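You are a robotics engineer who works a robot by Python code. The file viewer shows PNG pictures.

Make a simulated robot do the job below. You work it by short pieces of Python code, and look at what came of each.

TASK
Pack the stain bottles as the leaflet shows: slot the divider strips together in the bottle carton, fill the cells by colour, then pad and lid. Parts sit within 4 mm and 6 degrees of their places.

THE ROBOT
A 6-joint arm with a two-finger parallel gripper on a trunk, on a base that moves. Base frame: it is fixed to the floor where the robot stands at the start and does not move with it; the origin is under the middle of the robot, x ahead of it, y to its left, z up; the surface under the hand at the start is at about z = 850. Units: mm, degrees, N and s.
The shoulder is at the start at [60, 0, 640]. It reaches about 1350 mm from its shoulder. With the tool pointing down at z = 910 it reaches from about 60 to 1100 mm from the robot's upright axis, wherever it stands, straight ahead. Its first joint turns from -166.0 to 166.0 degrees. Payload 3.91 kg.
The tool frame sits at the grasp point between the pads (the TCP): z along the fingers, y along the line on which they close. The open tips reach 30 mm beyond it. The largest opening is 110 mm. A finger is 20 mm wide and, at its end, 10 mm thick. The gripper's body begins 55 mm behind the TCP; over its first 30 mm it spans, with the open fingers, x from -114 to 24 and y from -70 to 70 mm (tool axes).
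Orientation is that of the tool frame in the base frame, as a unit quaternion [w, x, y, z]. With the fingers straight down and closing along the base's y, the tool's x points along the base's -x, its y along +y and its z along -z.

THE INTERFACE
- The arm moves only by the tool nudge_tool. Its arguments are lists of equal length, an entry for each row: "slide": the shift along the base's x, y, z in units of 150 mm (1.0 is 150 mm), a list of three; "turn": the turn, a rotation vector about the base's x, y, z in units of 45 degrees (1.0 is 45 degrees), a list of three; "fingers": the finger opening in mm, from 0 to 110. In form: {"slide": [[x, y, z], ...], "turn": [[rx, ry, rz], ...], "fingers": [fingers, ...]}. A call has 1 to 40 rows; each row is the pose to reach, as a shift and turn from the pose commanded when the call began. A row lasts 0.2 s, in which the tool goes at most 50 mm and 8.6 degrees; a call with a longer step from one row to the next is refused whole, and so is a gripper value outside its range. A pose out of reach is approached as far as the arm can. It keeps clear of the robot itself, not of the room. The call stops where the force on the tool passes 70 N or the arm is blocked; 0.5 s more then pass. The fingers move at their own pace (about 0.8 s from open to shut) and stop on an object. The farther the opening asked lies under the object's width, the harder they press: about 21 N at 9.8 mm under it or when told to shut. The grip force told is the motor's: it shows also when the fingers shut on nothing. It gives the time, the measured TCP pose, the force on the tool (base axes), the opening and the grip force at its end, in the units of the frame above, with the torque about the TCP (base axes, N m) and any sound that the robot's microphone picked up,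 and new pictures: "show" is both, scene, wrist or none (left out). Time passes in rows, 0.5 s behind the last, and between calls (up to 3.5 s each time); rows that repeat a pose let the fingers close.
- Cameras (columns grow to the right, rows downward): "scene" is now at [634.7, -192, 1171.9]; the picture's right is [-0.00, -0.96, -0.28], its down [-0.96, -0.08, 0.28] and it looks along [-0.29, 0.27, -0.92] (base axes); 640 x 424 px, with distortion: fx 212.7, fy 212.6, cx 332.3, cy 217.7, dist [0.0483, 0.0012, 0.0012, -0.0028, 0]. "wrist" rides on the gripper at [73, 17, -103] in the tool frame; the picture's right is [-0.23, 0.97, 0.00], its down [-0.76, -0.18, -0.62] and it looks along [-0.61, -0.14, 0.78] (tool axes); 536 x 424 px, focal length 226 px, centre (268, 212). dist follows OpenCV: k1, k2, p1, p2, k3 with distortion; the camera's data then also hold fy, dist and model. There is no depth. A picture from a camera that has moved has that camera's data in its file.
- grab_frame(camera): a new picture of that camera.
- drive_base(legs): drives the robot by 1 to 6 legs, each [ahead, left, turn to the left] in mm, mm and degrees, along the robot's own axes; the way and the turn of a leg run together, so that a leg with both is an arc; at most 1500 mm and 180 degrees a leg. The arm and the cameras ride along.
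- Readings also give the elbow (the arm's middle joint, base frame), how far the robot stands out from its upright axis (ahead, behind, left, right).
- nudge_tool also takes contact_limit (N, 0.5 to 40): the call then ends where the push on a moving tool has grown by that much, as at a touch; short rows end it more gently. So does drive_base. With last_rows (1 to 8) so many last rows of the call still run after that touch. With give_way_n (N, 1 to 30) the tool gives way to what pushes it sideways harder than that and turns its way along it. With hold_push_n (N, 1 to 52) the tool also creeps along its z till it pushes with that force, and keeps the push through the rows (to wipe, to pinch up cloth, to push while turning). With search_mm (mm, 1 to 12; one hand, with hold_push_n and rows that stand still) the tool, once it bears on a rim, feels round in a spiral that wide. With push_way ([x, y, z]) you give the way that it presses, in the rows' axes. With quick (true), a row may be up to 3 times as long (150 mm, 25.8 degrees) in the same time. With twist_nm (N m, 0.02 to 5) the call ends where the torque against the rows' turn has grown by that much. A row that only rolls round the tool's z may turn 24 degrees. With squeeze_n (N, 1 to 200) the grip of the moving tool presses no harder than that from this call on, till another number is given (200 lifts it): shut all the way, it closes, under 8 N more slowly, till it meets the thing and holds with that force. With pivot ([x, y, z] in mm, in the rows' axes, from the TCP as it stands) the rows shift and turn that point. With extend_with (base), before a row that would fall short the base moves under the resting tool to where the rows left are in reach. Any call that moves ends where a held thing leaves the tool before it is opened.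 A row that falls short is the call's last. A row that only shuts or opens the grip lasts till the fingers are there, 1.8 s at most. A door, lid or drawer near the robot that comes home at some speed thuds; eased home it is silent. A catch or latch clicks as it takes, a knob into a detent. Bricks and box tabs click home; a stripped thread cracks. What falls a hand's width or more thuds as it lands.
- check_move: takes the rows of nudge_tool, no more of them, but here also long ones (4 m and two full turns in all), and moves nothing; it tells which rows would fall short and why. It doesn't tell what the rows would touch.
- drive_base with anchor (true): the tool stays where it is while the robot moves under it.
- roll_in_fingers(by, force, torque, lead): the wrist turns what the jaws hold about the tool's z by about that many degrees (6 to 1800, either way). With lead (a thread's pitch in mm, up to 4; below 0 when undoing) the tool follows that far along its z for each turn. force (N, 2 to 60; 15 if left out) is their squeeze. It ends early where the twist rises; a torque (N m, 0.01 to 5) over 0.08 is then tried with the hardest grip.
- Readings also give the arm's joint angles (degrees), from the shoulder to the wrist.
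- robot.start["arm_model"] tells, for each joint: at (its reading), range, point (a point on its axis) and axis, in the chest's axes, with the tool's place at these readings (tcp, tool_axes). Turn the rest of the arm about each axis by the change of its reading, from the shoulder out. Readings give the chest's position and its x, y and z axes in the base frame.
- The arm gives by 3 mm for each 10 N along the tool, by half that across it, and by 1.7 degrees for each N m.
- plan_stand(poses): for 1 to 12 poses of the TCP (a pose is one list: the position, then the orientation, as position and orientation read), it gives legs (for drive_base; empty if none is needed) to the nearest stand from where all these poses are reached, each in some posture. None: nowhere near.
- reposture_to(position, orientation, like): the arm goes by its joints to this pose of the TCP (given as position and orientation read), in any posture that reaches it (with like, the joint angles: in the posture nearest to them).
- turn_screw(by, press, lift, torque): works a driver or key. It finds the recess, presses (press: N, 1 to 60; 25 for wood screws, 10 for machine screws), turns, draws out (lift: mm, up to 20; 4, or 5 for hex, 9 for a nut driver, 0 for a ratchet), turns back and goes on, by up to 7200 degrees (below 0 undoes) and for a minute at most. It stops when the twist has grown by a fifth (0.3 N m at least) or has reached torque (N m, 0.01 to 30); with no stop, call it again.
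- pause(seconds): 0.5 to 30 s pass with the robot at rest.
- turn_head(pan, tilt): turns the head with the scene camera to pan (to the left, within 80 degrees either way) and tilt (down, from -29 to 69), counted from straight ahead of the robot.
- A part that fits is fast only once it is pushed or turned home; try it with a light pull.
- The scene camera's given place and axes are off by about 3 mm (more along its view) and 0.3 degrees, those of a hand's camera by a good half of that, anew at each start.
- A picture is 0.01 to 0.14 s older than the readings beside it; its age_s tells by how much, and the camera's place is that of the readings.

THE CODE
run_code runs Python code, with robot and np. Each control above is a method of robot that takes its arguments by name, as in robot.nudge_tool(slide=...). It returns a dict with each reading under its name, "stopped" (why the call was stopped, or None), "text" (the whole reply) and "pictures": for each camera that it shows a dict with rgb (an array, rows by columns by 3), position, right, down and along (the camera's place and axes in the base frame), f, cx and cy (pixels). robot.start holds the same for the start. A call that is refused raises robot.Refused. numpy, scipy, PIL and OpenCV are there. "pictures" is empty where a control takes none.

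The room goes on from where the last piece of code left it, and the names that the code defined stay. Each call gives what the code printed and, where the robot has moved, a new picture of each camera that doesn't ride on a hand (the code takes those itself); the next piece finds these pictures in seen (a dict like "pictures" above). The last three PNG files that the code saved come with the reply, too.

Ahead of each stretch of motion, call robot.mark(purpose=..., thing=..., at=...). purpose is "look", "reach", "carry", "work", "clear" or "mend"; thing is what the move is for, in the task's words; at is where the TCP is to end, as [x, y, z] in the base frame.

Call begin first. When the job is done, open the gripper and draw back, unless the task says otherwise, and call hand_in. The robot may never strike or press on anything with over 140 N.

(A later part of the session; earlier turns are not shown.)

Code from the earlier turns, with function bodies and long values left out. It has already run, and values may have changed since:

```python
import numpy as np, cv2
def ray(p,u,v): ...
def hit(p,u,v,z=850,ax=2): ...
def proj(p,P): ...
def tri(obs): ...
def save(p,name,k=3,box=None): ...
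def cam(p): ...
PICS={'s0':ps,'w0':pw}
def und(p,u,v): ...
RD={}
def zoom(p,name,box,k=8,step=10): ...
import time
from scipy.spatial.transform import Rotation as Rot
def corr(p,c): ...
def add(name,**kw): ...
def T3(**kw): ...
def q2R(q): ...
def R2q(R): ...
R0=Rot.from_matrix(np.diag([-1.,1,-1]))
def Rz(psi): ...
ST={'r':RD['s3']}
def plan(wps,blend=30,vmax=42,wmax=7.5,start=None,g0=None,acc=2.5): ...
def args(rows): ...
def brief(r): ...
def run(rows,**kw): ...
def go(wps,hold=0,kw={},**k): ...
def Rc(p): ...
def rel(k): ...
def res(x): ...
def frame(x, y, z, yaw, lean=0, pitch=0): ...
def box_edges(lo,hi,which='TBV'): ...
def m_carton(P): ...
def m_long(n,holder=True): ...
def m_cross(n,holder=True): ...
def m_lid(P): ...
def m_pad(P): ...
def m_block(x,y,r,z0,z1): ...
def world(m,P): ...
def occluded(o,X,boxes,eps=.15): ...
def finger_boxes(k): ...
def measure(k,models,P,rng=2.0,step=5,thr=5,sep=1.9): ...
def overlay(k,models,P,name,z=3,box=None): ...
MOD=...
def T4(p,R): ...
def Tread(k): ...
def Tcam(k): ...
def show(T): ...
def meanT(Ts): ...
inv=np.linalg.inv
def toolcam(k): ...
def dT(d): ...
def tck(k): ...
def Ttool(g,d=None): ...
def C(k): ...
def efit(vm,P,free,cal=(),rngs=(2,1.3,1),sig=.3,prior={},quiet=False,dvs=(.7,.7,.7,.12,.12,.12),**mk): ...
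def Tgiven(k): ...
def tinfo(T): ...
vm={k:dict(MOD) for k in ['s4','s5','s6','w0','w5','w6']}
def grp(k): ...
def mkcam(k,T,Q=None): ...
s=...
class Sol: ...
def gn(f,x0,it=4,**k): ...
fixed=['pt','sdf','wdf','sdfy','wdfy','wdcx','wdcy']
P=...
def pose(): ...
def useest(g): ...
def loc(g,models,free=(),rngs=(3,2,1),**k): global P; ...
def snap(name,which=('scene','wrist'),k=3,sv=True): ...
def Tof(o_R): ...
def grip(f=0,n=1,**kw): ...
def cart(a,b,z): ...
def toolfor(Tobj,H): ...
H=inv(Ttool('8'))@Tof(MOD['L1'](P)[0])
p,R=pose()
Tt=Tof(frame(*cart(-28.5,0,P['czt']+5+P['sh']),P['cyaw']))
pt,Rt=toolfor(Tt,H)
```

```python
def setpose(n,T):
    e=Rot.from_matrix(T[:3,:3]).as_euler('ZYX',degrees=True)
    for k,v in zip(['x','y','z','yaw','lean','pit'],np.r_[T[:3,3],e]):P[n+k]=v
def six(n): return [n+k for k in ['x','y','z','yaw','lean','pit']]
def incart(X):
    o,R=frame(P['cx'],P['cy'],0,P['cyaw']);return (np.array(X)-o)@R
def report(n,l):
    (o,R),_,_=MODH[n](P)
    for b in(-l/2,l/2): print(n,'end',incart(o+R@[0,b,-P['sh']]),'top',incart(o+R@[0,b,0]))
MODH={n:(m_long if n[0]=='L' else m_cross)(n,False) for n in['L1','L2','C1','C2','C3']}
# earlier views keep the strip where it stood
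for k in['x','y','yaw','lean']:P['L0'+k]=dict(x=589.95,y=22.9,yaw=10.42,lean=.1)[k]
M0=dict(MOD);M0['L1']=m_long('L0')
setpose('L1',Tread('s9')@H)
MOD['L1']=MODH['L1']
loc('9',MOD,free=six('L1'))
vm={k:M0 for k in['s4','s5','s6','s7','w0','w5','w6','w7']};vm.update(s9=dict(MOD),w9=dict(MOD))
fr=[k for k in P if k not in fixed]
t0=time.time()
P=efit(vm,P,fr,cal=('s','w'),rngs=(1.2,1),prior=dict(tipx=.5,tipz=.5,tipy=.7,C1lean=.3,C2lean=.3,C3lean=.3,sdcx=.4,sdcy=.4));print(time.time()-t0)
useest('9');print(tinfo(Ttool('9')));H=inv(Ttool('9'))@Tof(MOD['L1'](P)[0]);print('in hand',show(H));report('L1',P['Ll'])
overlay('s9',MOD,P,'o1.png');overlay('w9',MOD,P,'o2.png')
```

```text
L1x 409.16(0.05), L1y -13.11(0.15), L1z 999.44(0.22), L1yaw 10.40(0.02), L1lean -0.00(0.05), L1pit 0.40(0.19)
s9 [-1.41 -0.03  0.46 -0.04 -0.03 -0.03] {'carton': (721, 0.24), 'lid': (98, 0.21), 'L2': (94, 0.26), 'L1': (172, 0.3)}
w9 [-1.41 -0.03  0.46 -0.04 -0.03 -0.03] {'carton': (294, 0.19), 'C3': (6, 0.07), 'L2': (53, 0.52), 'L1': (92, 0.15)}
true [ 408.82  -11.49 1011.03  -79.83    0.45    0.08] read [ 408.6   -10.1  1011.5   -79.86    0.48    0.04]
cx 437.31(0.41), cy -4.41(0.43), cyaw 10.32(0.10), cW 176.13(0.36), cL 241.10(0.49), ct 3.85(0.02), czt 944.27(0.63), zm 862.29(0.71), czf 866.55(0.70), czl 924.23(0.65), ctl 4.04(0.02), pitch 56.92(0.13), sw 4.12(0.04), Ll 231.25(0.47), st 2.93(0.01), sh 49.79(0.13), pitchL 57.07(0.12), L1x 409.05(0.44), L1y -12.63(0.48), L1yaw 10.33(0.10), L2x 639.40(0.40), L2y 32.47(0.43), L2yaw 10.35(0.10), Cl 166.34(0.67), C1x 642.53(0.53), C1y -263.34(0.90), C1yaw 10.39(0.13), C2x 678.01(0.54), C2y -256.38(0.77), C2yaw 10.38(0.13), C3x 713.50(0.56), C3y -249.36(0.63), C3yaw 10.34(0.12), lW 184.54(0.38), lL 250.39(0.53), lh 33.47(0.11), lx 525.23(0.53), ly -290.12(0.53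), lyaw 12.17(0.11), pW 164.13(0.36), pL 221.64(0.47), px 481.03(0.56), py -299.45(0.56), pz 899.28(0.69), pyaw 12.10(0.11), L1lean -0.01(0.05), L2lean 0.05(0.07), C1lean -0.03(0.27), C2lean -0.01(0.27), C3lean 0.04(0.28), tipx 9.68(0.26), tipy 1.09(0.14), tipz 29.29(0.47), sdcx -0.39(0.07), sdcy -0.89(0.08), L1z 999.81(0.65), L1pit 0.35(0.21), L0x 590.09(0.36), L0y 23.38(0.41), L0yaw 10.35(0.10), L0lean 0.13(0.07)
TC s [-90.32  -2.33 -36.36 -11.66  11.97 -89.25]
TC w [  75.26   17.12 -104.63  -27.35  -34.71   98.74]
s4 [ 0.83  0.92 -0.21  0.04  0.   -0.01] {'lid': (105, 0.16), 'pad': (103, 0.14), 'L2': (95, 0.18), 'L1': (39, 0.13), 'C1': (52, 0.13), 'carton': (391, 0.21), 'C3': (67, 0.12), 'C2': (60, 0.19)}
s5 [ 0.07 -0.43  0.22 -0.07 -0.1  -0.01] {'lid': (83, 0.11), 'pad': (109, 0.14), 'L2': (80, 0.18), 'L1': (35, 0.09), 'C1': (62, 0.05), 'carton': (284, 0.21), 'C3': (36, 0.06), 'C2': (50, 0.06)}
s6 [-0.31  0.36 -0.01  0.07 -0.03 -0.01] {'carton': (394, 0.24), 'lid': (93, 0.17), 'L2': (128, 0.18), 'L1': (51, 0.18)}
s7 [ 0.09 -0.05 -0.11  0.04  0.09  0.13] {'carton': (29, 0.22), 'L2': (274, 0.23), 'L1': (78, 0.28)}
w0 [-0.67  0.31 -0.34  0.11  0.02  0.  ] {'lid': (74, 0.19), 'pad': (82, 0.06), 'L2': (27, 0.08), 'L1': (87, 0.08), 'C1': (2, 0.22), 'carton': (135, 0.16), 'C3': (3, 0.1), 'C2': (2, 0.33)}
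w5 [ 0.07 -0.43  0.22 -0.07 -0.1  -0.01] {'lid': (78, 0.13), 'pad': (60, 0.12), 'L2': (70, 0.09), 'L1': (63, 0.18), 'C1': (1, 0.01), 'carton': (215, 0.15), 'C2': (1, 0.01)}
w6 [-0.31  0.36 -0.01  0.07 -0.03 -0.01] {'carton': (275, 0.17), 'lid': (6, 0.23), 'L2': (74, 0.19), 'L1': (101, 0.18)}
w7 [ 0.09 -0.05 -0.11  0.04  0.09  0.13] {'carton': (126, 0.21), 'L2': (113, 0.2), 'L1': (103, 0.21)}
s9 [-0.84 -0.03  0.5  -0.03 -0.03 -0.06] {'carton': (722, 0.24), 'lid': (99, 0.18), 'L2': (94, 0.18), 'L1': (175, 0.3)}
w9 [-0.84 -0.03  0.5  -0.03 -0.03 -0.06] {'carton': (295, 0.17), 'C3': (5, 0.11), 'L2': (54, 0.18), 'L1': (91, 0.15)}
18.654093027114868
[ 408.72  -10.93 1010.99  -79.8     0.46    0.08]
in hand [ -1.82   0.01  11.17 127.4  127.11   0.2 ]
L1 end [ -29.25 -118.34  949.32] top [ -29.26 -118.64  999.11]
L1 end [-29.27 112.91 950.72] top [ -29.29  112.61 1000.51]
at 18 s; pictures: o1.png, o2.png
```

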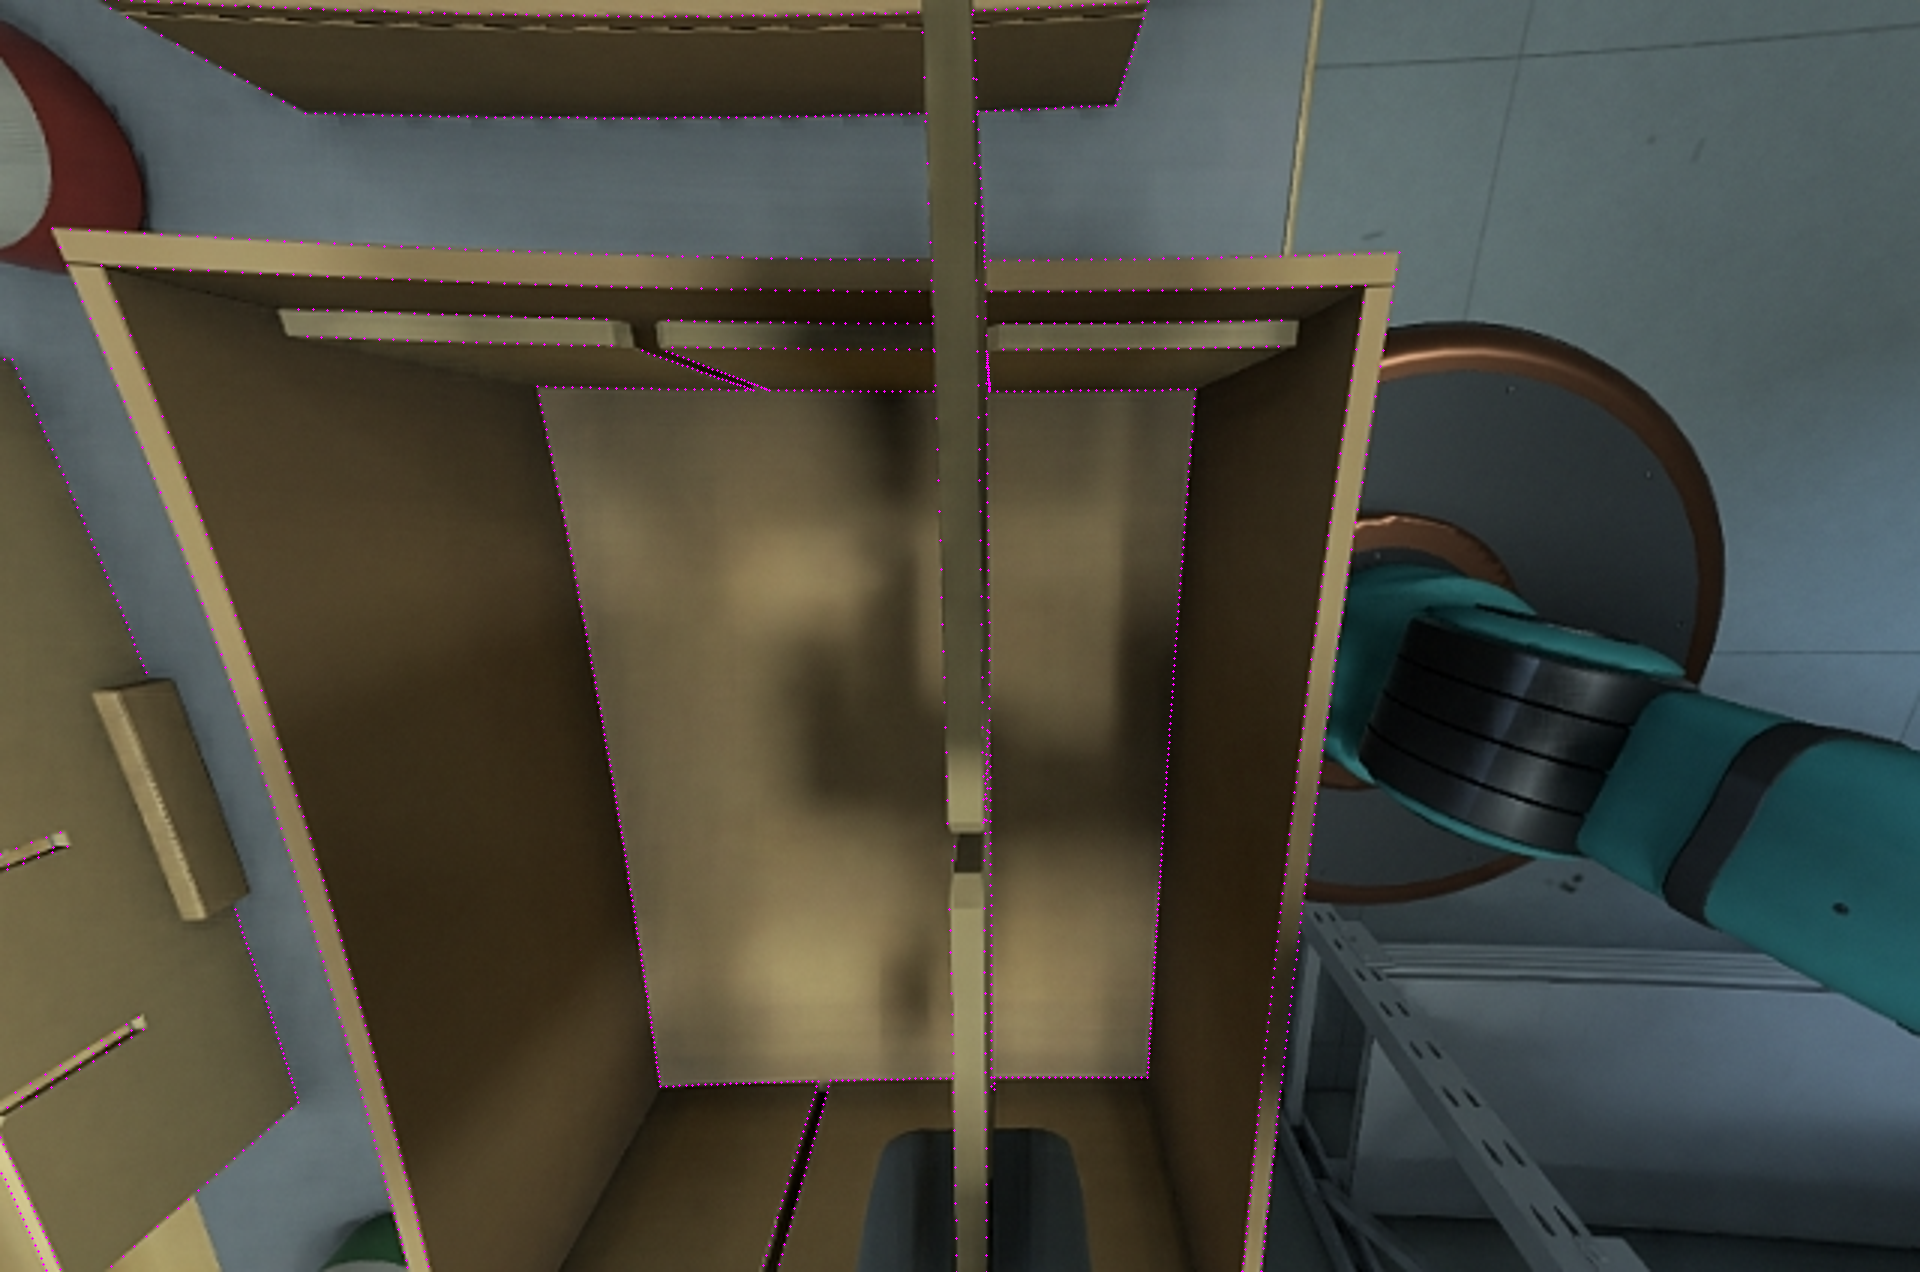

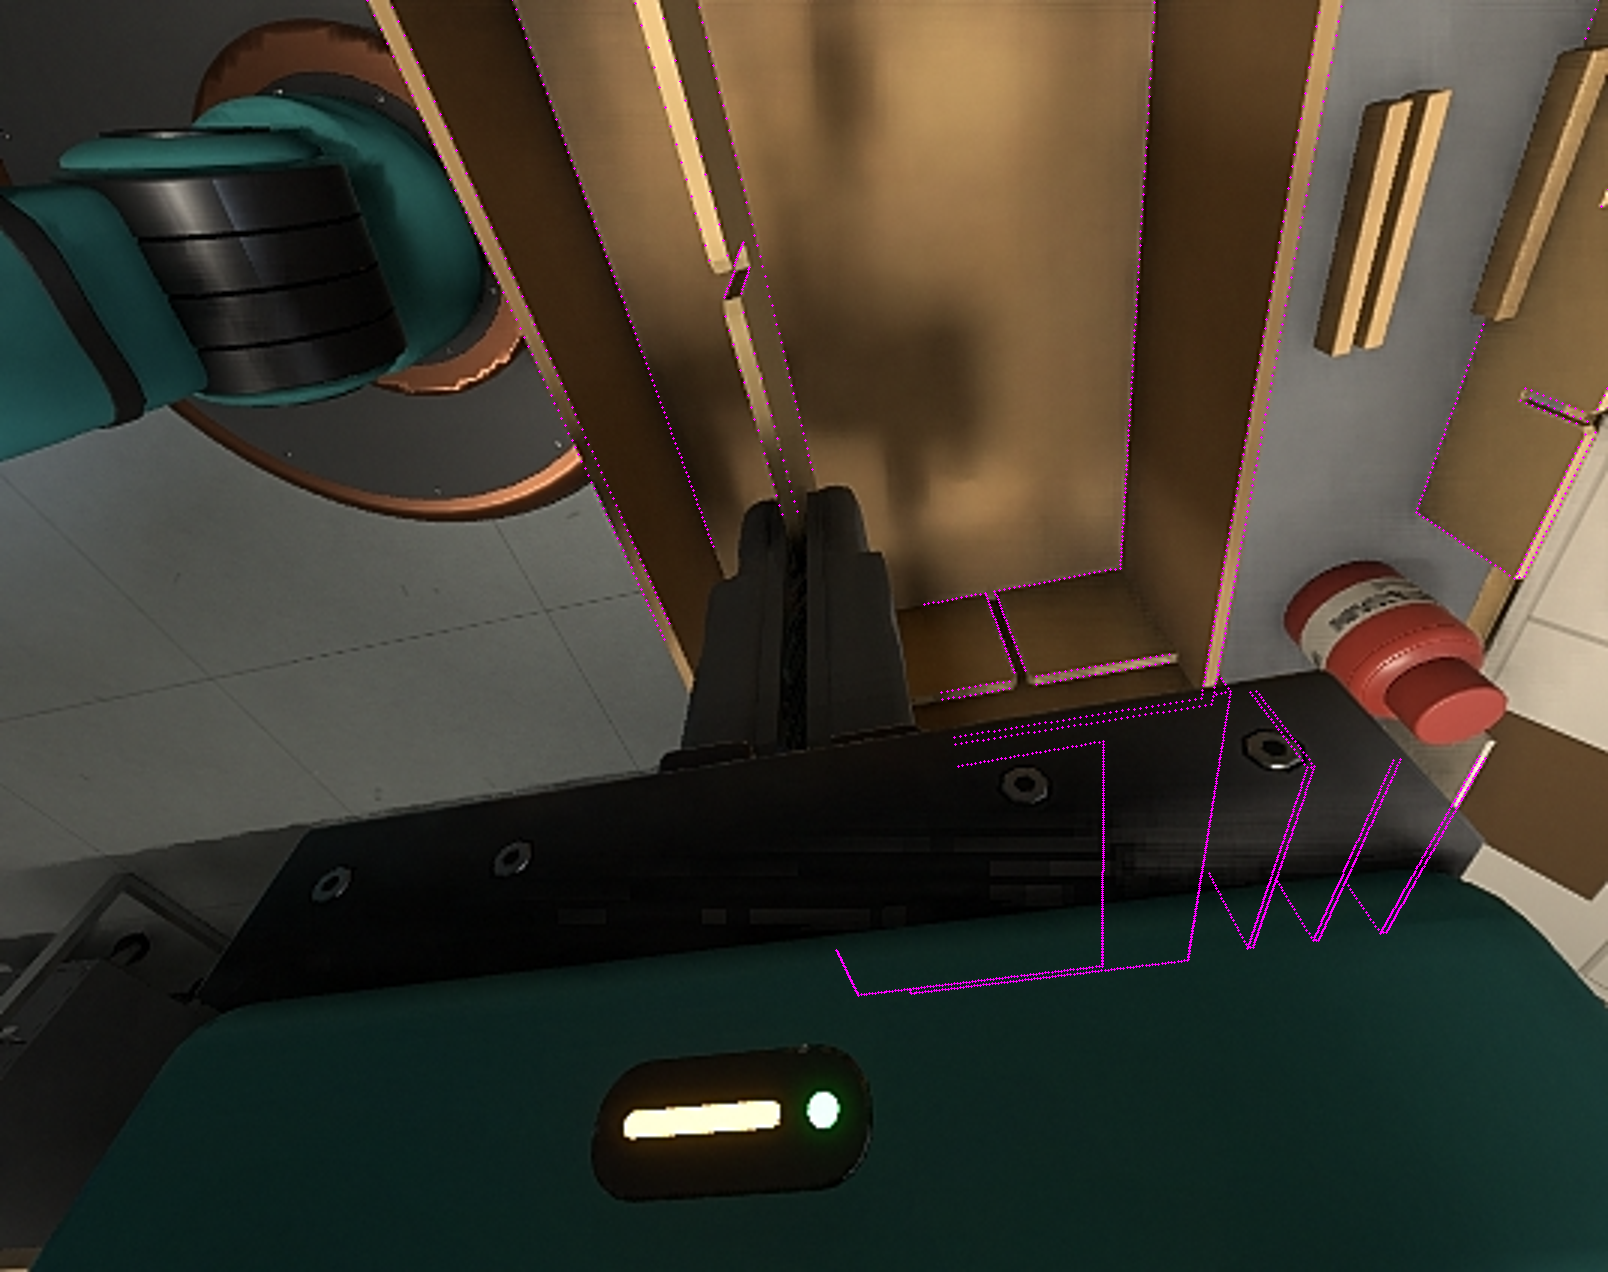

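```python
def E(y,p,r): return Rot.from_euler('ZYX',[y,p,r],degrees=True)*R0
Rcm=Rt*E(-79.72,-.1,0).inv()*Rz(-79.58)*E(-79.76,-.23,.41).inv()*Rz(-79.7)*q2R(RD['s5']['orientation']).inv()*Rz(-45)*q2R(RD['s4']['orientation']).inv()*R0
ST['cmd']=(np.array([408.7,-9.4,1010.7]),Rcm);print(tinfo(T4(ST['cmd'][0],Rcm.as_matrix())))
LOG=[]
def run(rows,**kw):
    rows=np.array(rows,float)
    r=robot.nudge_tool(**args(rows),**kw); ST['r']=r; ST['g']=rows[-1,6]; brief(r)
    p,R=ST['cmd'];pm,Rm=np.array(r['position'],float),q2R(r['orientation'])
    if r['stopped'] or 'hold_push_n' in kw or 'give_way_n' in kw: ST['cmd']=(pm,Rm)
    else:
        ST['cmd']=(p+rows[-1,:3],Rot.from_rotvec(rows[-1,3:6],degrees=True)*R)
        e=np.r_[pm-ST['cmd'][0],(Rm*ST['cmd'][1].inv()).as_rotvec(degrees=True)];print('   read-cmd',e);LOG.append((rows,e,r['joint angles']))
    return r
def go(wps,hold=0,kw={},ref='cmd',**k):
    rows=plan(wps,start=ST['cmd'] if ref=='cmd' else pose(),**k)
    if hold: rows=np.r_[rows,np.repeat(rows[-1:],hold,0)]
    return run(rows,**kw)
def held(g,n,free=True,**k):
    setpose(n,Tread('s'+g)@H);loc(g,MOD,free=six(n),prior={n+'pit':.4,n+'z':1},**k);report(n,P['Ll' if n[0]=='L' else 'Cl'])
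Tt=Tof(frame(*cart(-28.5,0,P['czt']+2.5+P['sh']),P['cyaw']))
pt,Rt=toolfor(Tt,H);p,R=pose()
pt=p+Tt[:3,3]-(Ttool('9')@H@[0,0,-50,1])[:3]-[0,0,50]
print(pt-p)
go([(pt,R,0)],ref='est',vmax=2,acc=1,hold=1)
snap('10',sv=False);held('10','L1')
```

```text
[ 408.7    -9.4  1010.7   -79.67    0.24   -0.04]
[ 0.26  2.81 -3.25]
t 18.7 pos [409.3, -7.4, 1007.7] rot [  0.37   0.25 -79.77] F [-0.4, 0.6, -0.6] M [0.01, 0.01, -0.02] gap 2.4 grip 21.1 stop None
   > joints allow a turn about the tool's z of: [90.0, -250.0]
   read-cmd [ 0.34 -0.81  0.25  0.18 -0.13 -0.1 ]
L1x 409.08(0.05), L1y -8.59(0.16), L1z 996.52(0.22), L1yaw 10.36(0.02), L1lean -0.05(0.05), L1pit 0.34(0.18)
s10 [ 0.59 -0.47 -0.    0.01  0.02 -0.01] {'carton': (760, 0.23), 'lid': (64, 0.18), 'L2': (79, 0.19), 'L1': (177, 0.31)}
w10 [ 0.59 -0.47 -0.    0.01  0.02 -0.01] {'carton': (299, 0.2), 'C3': (4, 0.16), 'L2': (54, 0.26), 'L1': (90, 0.14)}
true [ 408.74   -6.9  1007.7   -79.76    0.42    0.1 ] read [ 409.3    -7.4  1007.7   -79.77    0.4     0.12]
L1 end [ -28.39 -114.38  946.04] top [ -28.44 -114.68  995.83]
L1 end [-28.56 116.87 947.42] top [-28.61 116.57 997.21]
at 19 s; pictures: scene
```

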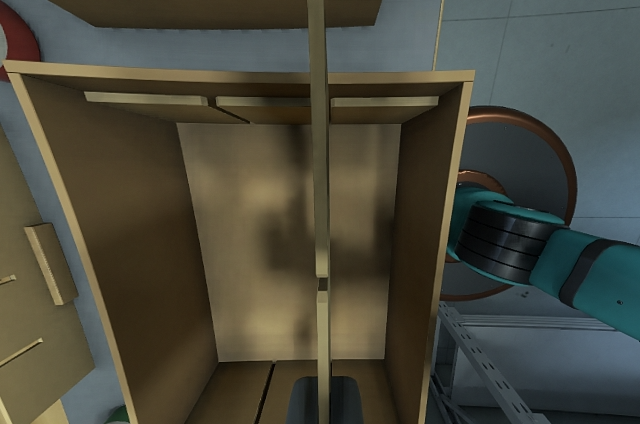

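```python
def cv(a,b,z): return frame(0,0,0,P['cyaw'])[1]@np.array([a,b,z],float)
def rowsabc(L,f): return np.array([np.r_[cv(*l[:3]),(l[3:6] if len(l)>3 else [0,0,0]),f] for l in L])
r=run(rowsabc([(0,-1.1,-.3),(0,-1.1,-1.2),(0,-1.1,-3),(0,-1.1,-7),(0,-1.1,-12),(0,-1.1,-16),(0,-1.1,-18)],0),contact_limit=3)
snap('11',sv=False);held('11','L1')
```

```text
t 20.6 pos [409.1, -7.1, 991.1] rot [  0.37   0.25 -79.77] F [0.4, -1.0, 0.2] M [0.02, 0.01, 0.04] gap 2.4 grip 20.9 stop None
   > joints allow a turn about the tool's z of: [90.0, -250.0]
   read-cmd [-0.06  0.58  1.65  0.18 -0.13 -0.1 ]
L1x 409.16(0.06), L1y -9.49(0.16), L1z 979.09(0.23), L1yaw 10.45(0.02), L1lean -0.02(0.05), L1pit 0.41(0.17)
s11 [-0.6  -0.39  0.78  0.07  0.08 -0.09] {'carton': (759, 0.3), 'lid': (62, 0.9), 'L2': (9, 0.18), 'L1': (175, 0.25)}
w11 [-0.6  -0.39  0.78  0.07  0.08 -0.09] {'carton': (282, 0.17), 'C3': (3, 0.26), 'L2': (33, 0.24), 'L1': (90, 0.14)}
true [408.83  -7.75 990.31 -79.69   0.47   0.05] read [409.1   -7.1  991.1  -79.77   0.4    0.12]
L1 end [ -28.33 -115.22  928.47] top [ -28.35 -115.57  978.26]
L1 end [-28.83 116.03 930.13] top [-28.85 115.68 979.91]
at 21 s; pictures: scene
```

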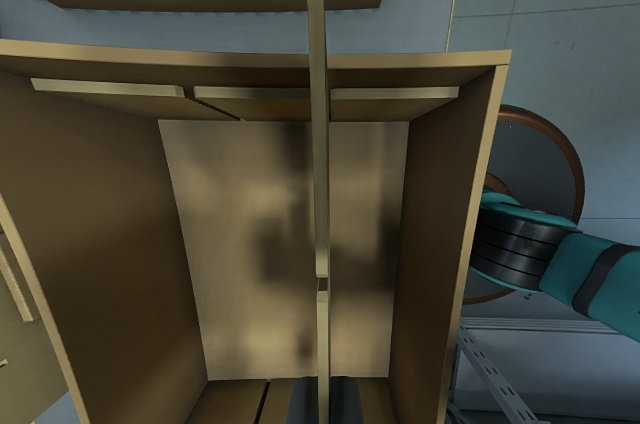

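```python
robot.mark(purpose='work',thing='long divider strip',at=[408.8,-8,927])
r=run(rowsabc([(0,-.2,-z) for z in [3,7,12,17,22,27,32,37,42,47,52,57,61,63,64.5]],0),contact_limit=5)
snap('12',k=2);held('12','L1')
```

```text
t 24.4 pos [409.7, -6.9, 926.1] rot [ -0.12   0.   -79.77] F [-0.3, -0.4, 0.1] M [-0.02, -0.04, 0.0] gap 2.4 grip 20.9 stop stopped in row 15: the force on the tool changed by as much as was asked; the commanded pose now lies on the row's line, as far along as the tool got
   > joints allow a turn about the tool's z of: [90.0, -250.0]
   > stopped in row 15: the force on the tool changed by as much as was asked; the commanded pose now lies on the row's line, as far along as the tool got
L1x 409.06(0.05), L1y -9.31(0.16), L1z 915.95(0.24), L1yaw 10.46(0.02), L1lean 0.08(0.07), L1pit -0.19(0.18)
s12 [-0.38 -1.1  -0.94 -0.1  -0.1  -0.11] {'carton': (276, 0.27), 'L1': (160, 0.31)}
w12 [-0.38 -1.1  -0.94 -0.1  -0.1  -0.11] {'carton': (251, 0.19), 'L1': (64, 0.15)}
true [408.69  -7.47 927.04 -79.66  -0.17   0.01] read [409.7   -6.9  926.1  -79.77  -0.07  -0.09]
L1 end [ -28.47 -115.55  866.55] top [ -28.4  -115.38  916.33]
L1 end [-29.01 115.71 865.79] top [-28.94 115.87 915.58]
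at 24 s; pictures: scene, s12.png, w12.png
```

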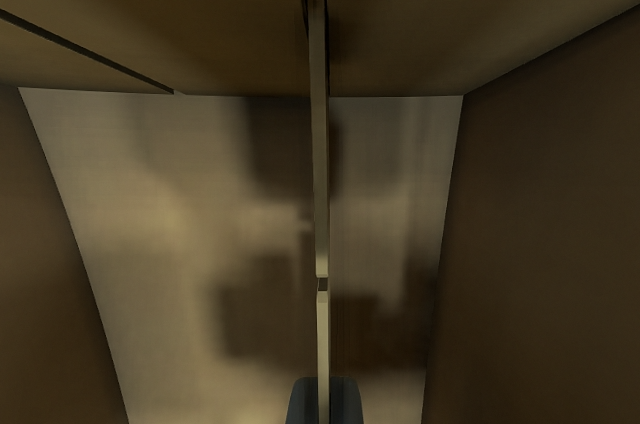

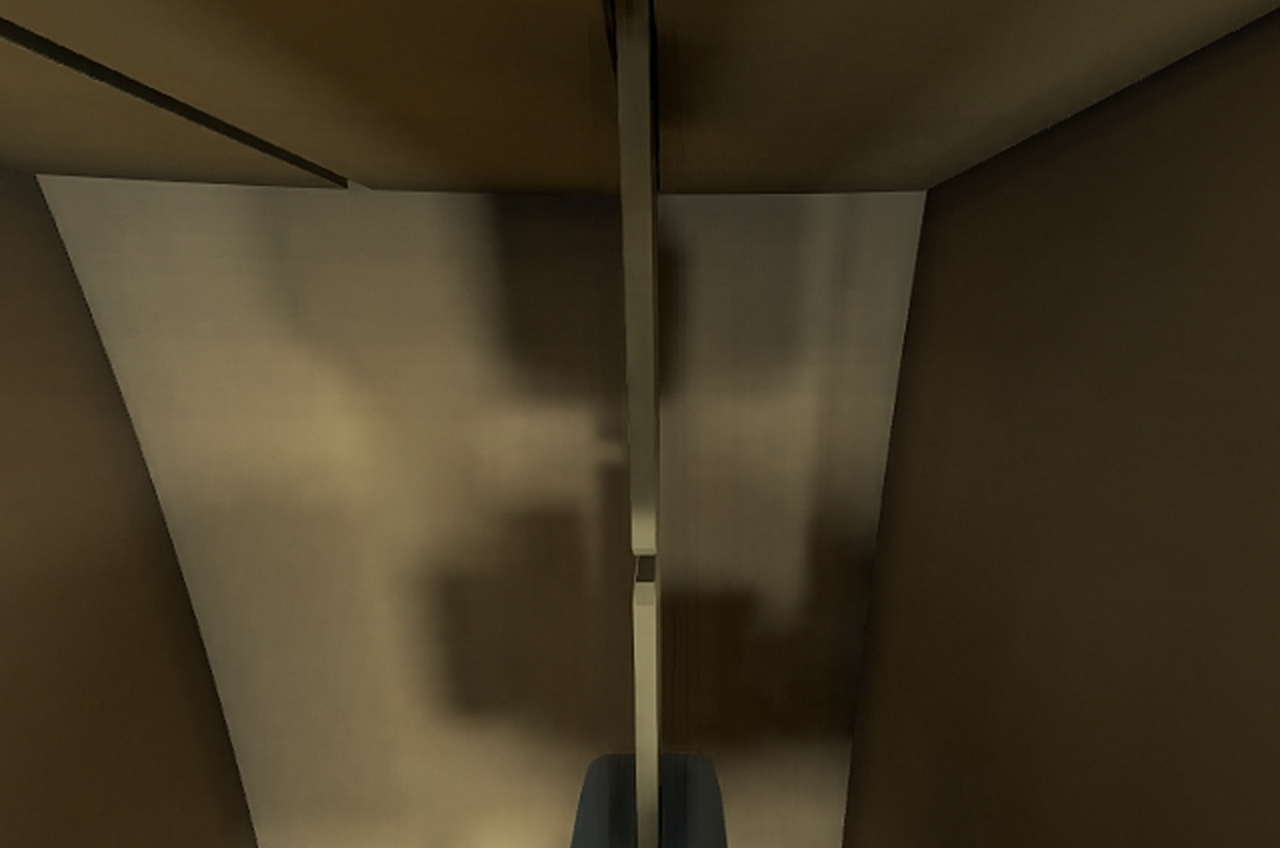

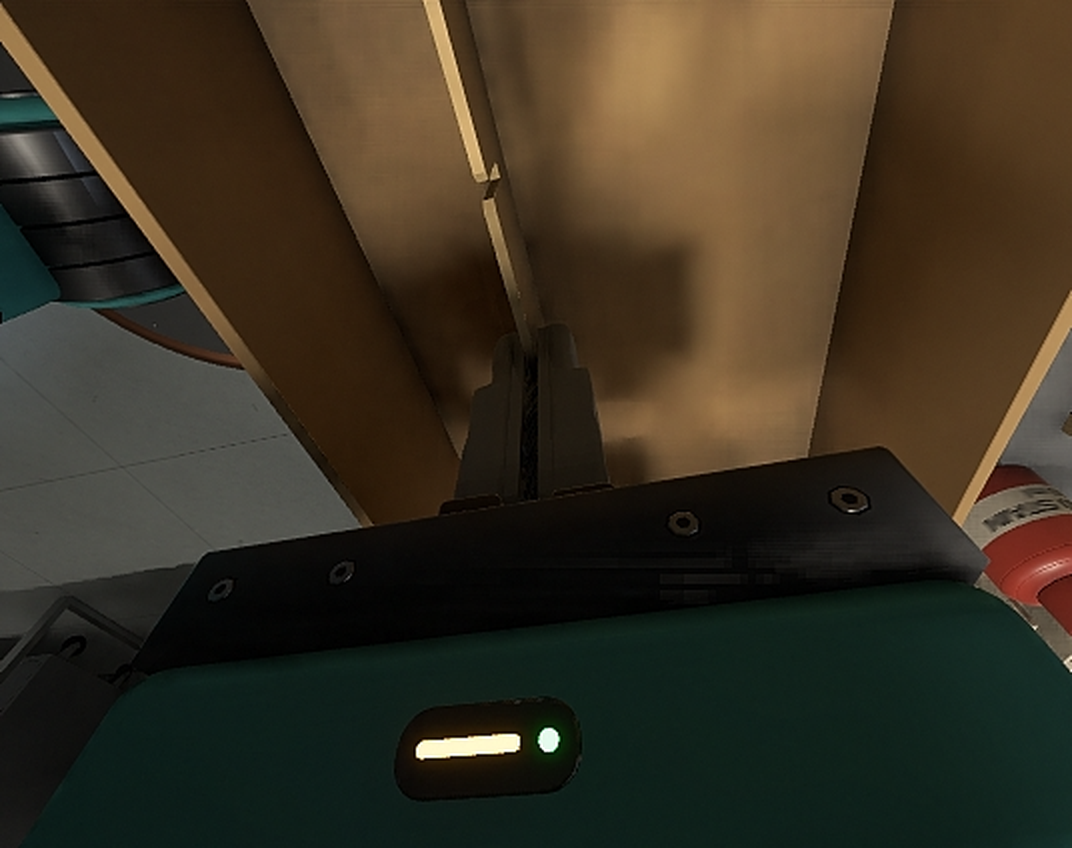

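```python
def run(rows,**kw):
    rows=np.array(rows,float)
    r=robot.nudge_tool(**args(rows),**kw); ST['r']=r; ST['g']=rows[-1,6]; brief(r)
    p,R=ST['cmd'];pm,Rm=np.array(r['position'],float),q2R(r['orientation']);last=rows[-1]
    if r['stopped']:
        A=np.r_[np.zeros((1,7)),rows];t=np.linspace(0,len(rows),len(rows)*50+1);A=np.stack([np.interp(t,np.arange(len(A)),A[:,j]) for j in range(7)],1)
        d=np.r_[pm-p,3*(Rm*R.inv()).as_rotvec(degrees=True)];last=A[np.argmin(np.linalg.norm(A[:,:6]*[1,1,1,3,3,3]-d,axis=1))]
    ST['cmd']=(p+last[:3],Rot.from_rotvec(last[3:6],degrees=True)*R)
    if 'hold_push_n' in kw or 'give_way_n' in kw: ST['cmd']=(pm,Rm)
    e=np.r_[pm-ST['cmd'][0],(Rm*ST['cmd'][1].inv()).as_rotvec(degrees=True)];print('   read-cmd',e);LOG.append((rows,e,r['joint angles']))
    return r
def brief(r):
    print('t',r['time_s'],'pose',tinfo(T4(r['position'],q2R(r['orientation']).as_matrix())),'F',r['wrist_force'],'M',r['moment'],'gap',r['finger_gap'],'grip',r['gripper_force'],'stop',r['stopped'])
    known=('time_s','position','orientation','wrist_force','moment','finger_gap','gripper_force','joint angles','elbow','robot x','stands out','chest','head pan','joints allow','stopped in')
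    for l in r['text'].split('\n'):
        if not l.startswith(known): print('   >',l)
ST['cmd']=(np.array([408.9,-7.6,926.8]),E(-79.7,.33,0))
robot.mark(purpose='clear',thing='long divider strip',at=[408.9,-7.6,995])
p,R=ST['cmd']
grip(18,1)
robot.mark(purpose='reach',thing='long divider strip',at=[639.4,32.5,923.5])
q=np.array([P['L2x'],P['L2y'],923.5])
go([(p+[0,0,75],None,18),(q+[0,0,70],Rz(P['L2yaw']-90),20),(q+[0,0,25],None,18),(q,None,16)],blend=[25,30,5],vmax=38,hold=1)
snap('13',k=2);loc('13',MOD)
print('strip in tool',show(inv(Ttool('13'))@Tof(MOD['L2'](P)[0])))
```

```text
t 24.9 pose [409.5   -6.4  926.1  -79.77   0.48   0.04] F [0.3, 0.8, -0.3] M [0.0, -0.01, -0.02] gap 18.5 grip 0.0 stop None
   > mean force: [0.06, -0.06, -0.11]
   read-cmd [ 0.6   1.2  -0.7   0.16 -0.02 -0.07]
t 27.9 pose [638.7   33.5  924.   -79.61  -0.07  -0.09] F [0.5, 0.2, 0.3] M [0.03, 0.01, -0.01] gap 15.5 grip 0.0 stop None
   read-cmd [-0.7   1.03  0.5  -0.09  0.07  0.04]

s13 [0.55 0.33 0.3  0.11 0.1  0.04] {'carton': (15, 0.7), 'L2': (140, 0.31)}
w13 [0.55 0.33 0.3  0.11 0.1  0.04] {'carton': (69, 0.41), 'L2': (96, 0.2), 'L1': (6, 0.37)}
true [638.92  34.1  923.7  -79.65   0.03  -0.19] read [638.7   33.5  924.   -79.61  -0.07  -0.09]
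strip in tool [ -1.7    0.22  11.61 127.19 127.19  -0.12]
at 28 s; pictures: scene, s13.png, w13.png
```

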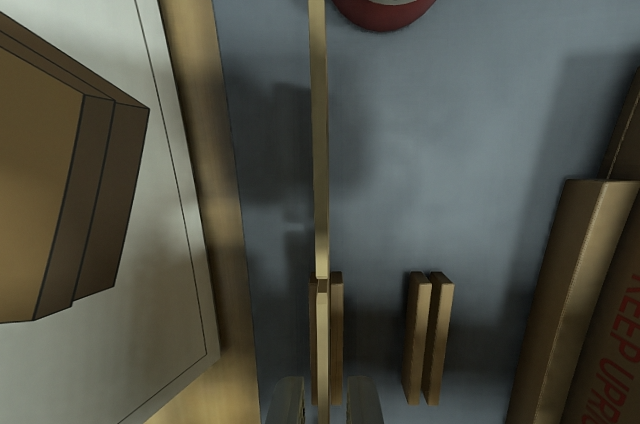

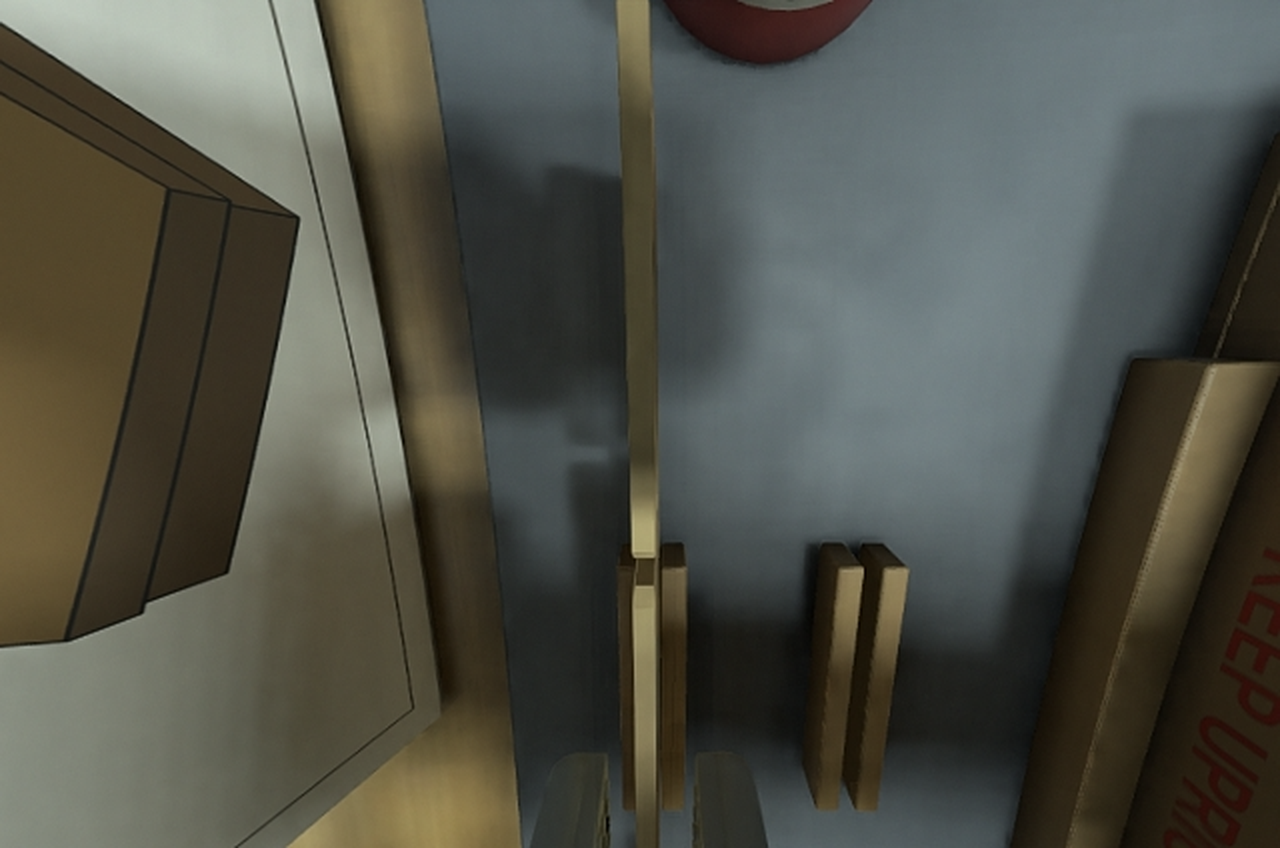

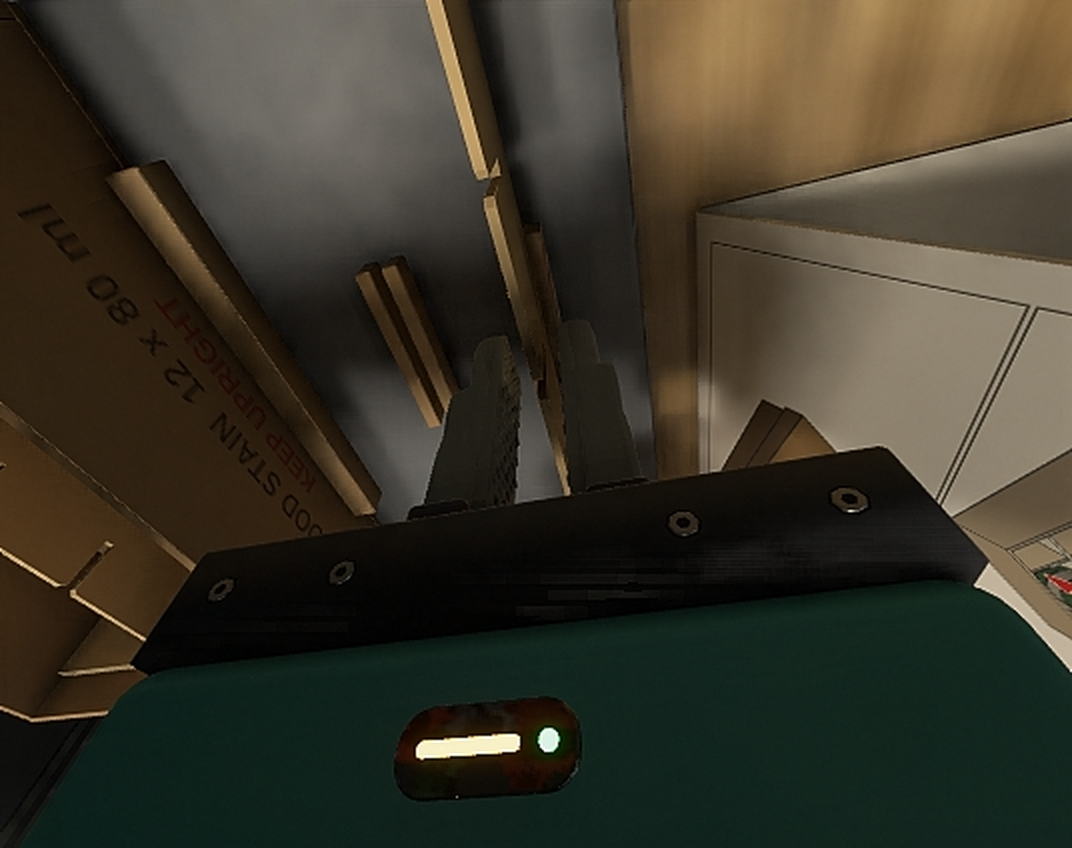

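```python
r=grip(0,1)
snap('14',sv=False)
P['L2z']=P['zm']+P['sh'];P['L2pit']=0
loc('14',MOD,free=six('L2'),prior=dict(L2z=.5,L2pit=.2,L2lean=.7,L2y=.5))
H=inv(Ttool('14'))@Tof(MOD['L2'](P)[0]);print('in hand',show(H));MOD['L2']=MODH['L2']
p,R=ST['cmd']
Tt=Tof(frame(*cart(28.5,0,P['czt']+4+P['sh']),P['cyaw']))
pt,Rt=toolfor(Tt,H);print(pt)
robot.mark(purpose='carry',thing='long divider strip',at=list(pt+[0,0,-81]))
go([(p+[0,0,25],None,0),(p+[0,0,112],None,0),(pt+[0,0,22],Rt,0),(pt,Rt,0)],blend=[5,22,18],vmax=35,hold=2,acc=3)
snap('15',k=2);held('15','L2')
```

```text
t 28.5 pose [638.7   33.4  924.1  -79.61  -0.07  -0.09] F [0.6, 0.5, 0.6] M [0.01, -0.04, 0.0] gap 2.3 grip 21.1 stop None
   > mean force: [0.36, 0.13, -0.19]
   read-cmd [-0.7   0.93  0.6  -0.09  0.07  0.04]
L2x 638.16(0.22), L2y 32.18(0.32), L2z 912.03(0.25), L2yaw 10.55(0.07), L2lean -0.09(0.08), L2pit -0.10(0.15)
s14 [ 0.49 -0.69  0.85  0.1  -0.01 -0.06] {'carton': (16, 0.43), 'L2': (96, 0.22)}
w14 [ 0.49 -0.69  0.85  0.1  -0.01 -0.06] {'carton': (65, 0.46), 'L2': (82, 0.11), 'L1': (5, 0.19)}
true [637.94  33.76 923.25 -79.55  -0.08  -0.19] read [638.7   33.4  924.1  -79.61  -0.07  -0.09]
in hand [ -1.58  -0.03  11.22 127.23 127.02  -0.29]
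[ 465.15    2.26 1009.28]
t 31.4 pose [ 465.2     2.6  1009.    -79.61   -0.15   -0.18] F [0.2, -0.3, -0.5] M [0.04, 0.01, -0.03] gap 2.3 grip 20.5 stop None
   > mean force: [0.13, -0.04, 0.0]
   read-cmd [ 0.05  0.34 -0.28 -0.14 -0.14  0.16]
L2x 464.57(0.06), L2y 0.93(0.15), L2z 997.78(0.21), L2yaw 10.56(0.02), L2lean 0.35(0.05), L2pit -0.21(0.18)
s15 [-0.15 -0.86 -0.27  0.14 -0.09 -0.04] {'carton': (676, 0.26), 'lid': (90, 0.34), 'L2': (169, 0.31), 'L1': (122, 0.2)}
w15 [-0.15 -0.86 -0.27  0.14 -0.09 -0.04] {'carton': (320, 0.21), 'lid': (4, 0.32), 'L2': (91, 0.14), 'L1': (73, 0.11)}
true [ 464.38    2.29 1009.28  -79.57   -0.23   -0.31] read [ 465.2     2.6  1009.    -79.61   -0.15   -0.18]
L2 end [  27.96 -115.43  948.41] top [  28.26 -115.25  998.2 ]
L2 end [ 27.   115.82 947.57] top [ 27.3  116.   997.35]
at 31 s; pictures: scene, s15.png, w15.png
```

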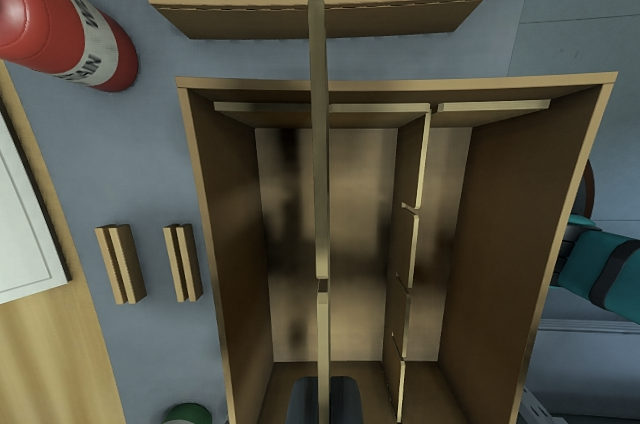

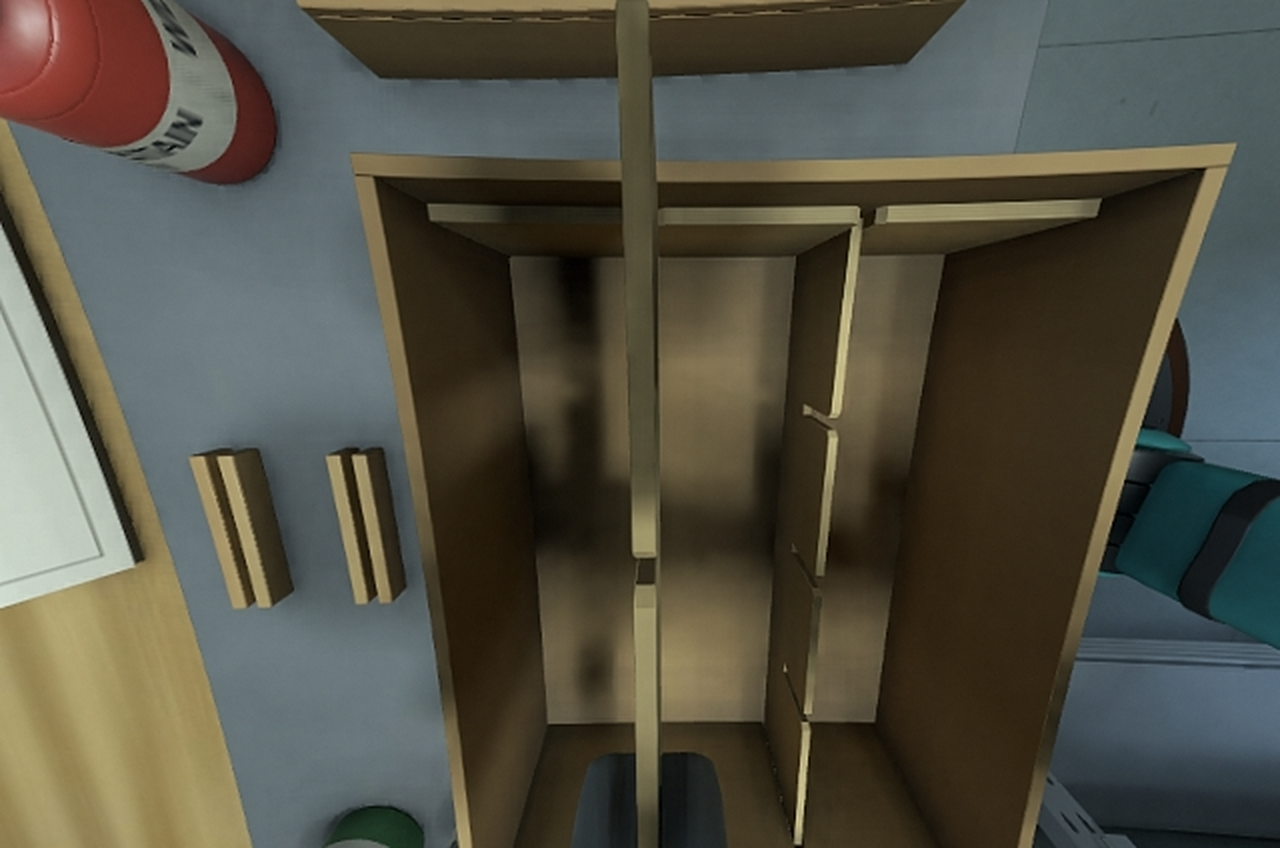

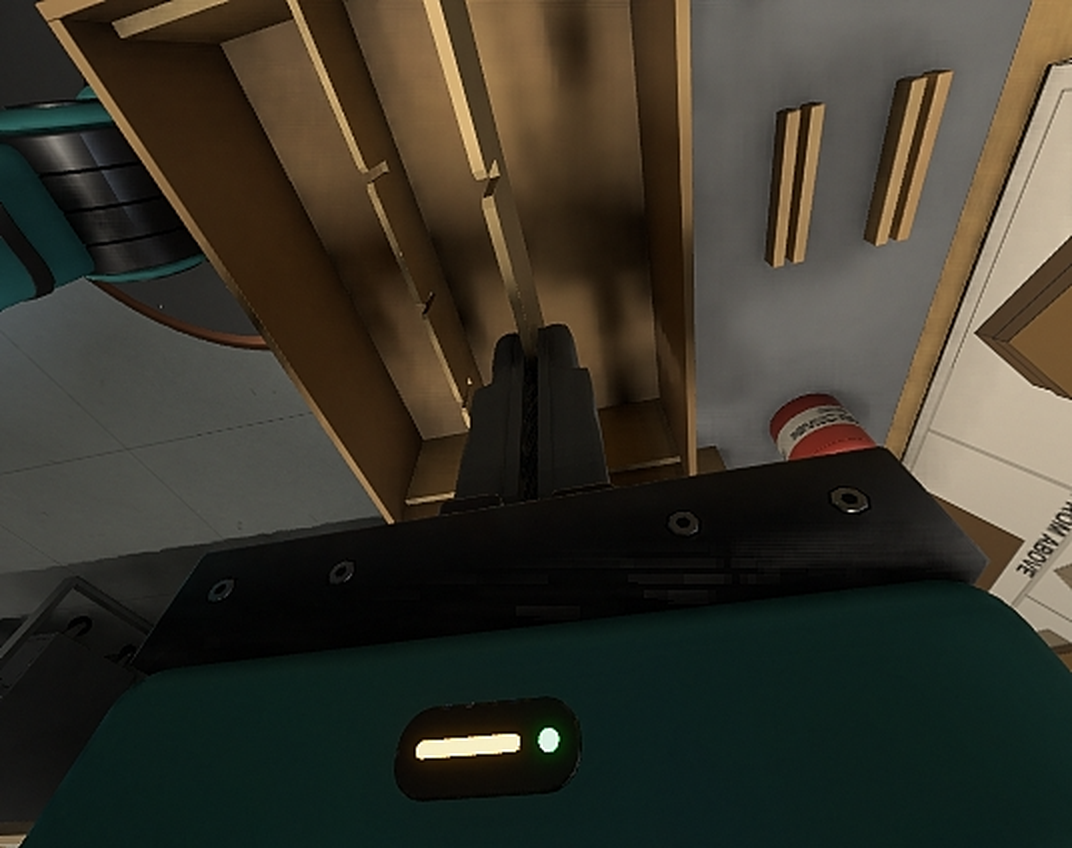

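```python
robot.mark(purpose='work',thing='long divider strip',at=[465.3,2.4,927.5])
r=run(rowsabc([(.9,-.2,-z,0,0,-.2) for z in (1.5,4,8,13,17,19)],0),contact_limit=3)
snap('16',sv=False);held('16','L2')
(o,R),_,_=MOD['L2'](P);e=np.array([incart(o+R@[0,b,-P['sh']]) for b in(-115.5,115.5)])
if not r['stopped'] and np.abs(e[:,0]-28.5).max()<1.1:
    da=28.5-e[:,0].mean();db=-e[:,1].mean()*.6;D=e[:,2].mean()-P['czf']+1.2
    r=run(rowsabc([(da*.7,db,-z) for z in list(np.arange(3,D-3,5))+[D-2,D]],0),contact_limit=5)
    snap('17',k=2);held('17','L2')
```

```text
t 33.0 pose [466.2    0.9  990.7  -80.02  -0.22  -0.26] F [-0.2, 0.2, 0.7] M [-0.01, 0.0, 0.0] gap 2.3 grip 21.3 stop None
   read-cmd [ 0.13 -1.32  0.42 -0.23 -0.06 -0.05]
L2x 465.79(0.05), L2y 0.29(0.15), L2z 978.80(0.21), L2yaw 10.06(0.02), L2lean 0.42(0.05), L2pit -0.30(0.17)
s16 [ 0.87 -0.42  0.38  0.13  0.03  0.07] {'carton': (694, 0.29), 'lid': (63, 0.34), 'L2': (171, 0.29), 'L1': (137, 0.22)}
w16 [ 0.87 -0.42  0.38  0.13  0.03  0.07] {'carton': (308, 0.22), 'lid': (1, 0.2), 'L2': (93, 0.14), 'L1': (81, 0.17)}
true [465.64   1.69 990.32 -80.09  -0.19  -0.39] read [466.2    0.9  990.7  -80.02  -0.22  -0.26]
L2 end [  27.96 -116.36  929.61] top [  28.33 -116.1   979.4 ]
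L2 end [ 29.03 114.89 928.42] top [ 29.4  115.15 978.2 ]
t 36.1 pose [466.     2.7  927.7  -80.02  -0.22  -0.26] F [0.6, 1.7, 1.7] M [0.2, -0.04, 0.09] gap 2.3 grip 21.1 stop None
   read-cmd [-0.    0.04  1.09 -0.23 -0.06 -0.05]
L2x 465.13(0.05), L2y 0.86(0.25), L2z 915.80(0.23), L2yaw 10.31(0.02), L2lean -0.36(0.78), L2pit 0.04(0.18)
s17 [-0.1  -1.17  0.75  0.06  0.01 -0.04] {'carton': (153, 0.36), 'L2': (135, 0.26), 'L1': (222, 0.23)}
w17 [-0.1  -1.17  0.75  0.06  0.01 -0.04] {'carton': (240, 0.3), 'L2': (65, 0.13), 'L1': (110, 0.11)}
true [464.86   2.4  926.96 -79.98  -0.21  -0.32] read [466.     2.7  927.7  -80.02  -0.22  -0.26]
L2 end [  28.61 -115.39  865.94] top [  28.3  -115.42  915.72]
L2 end [ 28.64 115.87 866.1 ] top [ 28.33 115.83 915.88]
at 36 s; pictures: scene, s17.png, w17.png
```

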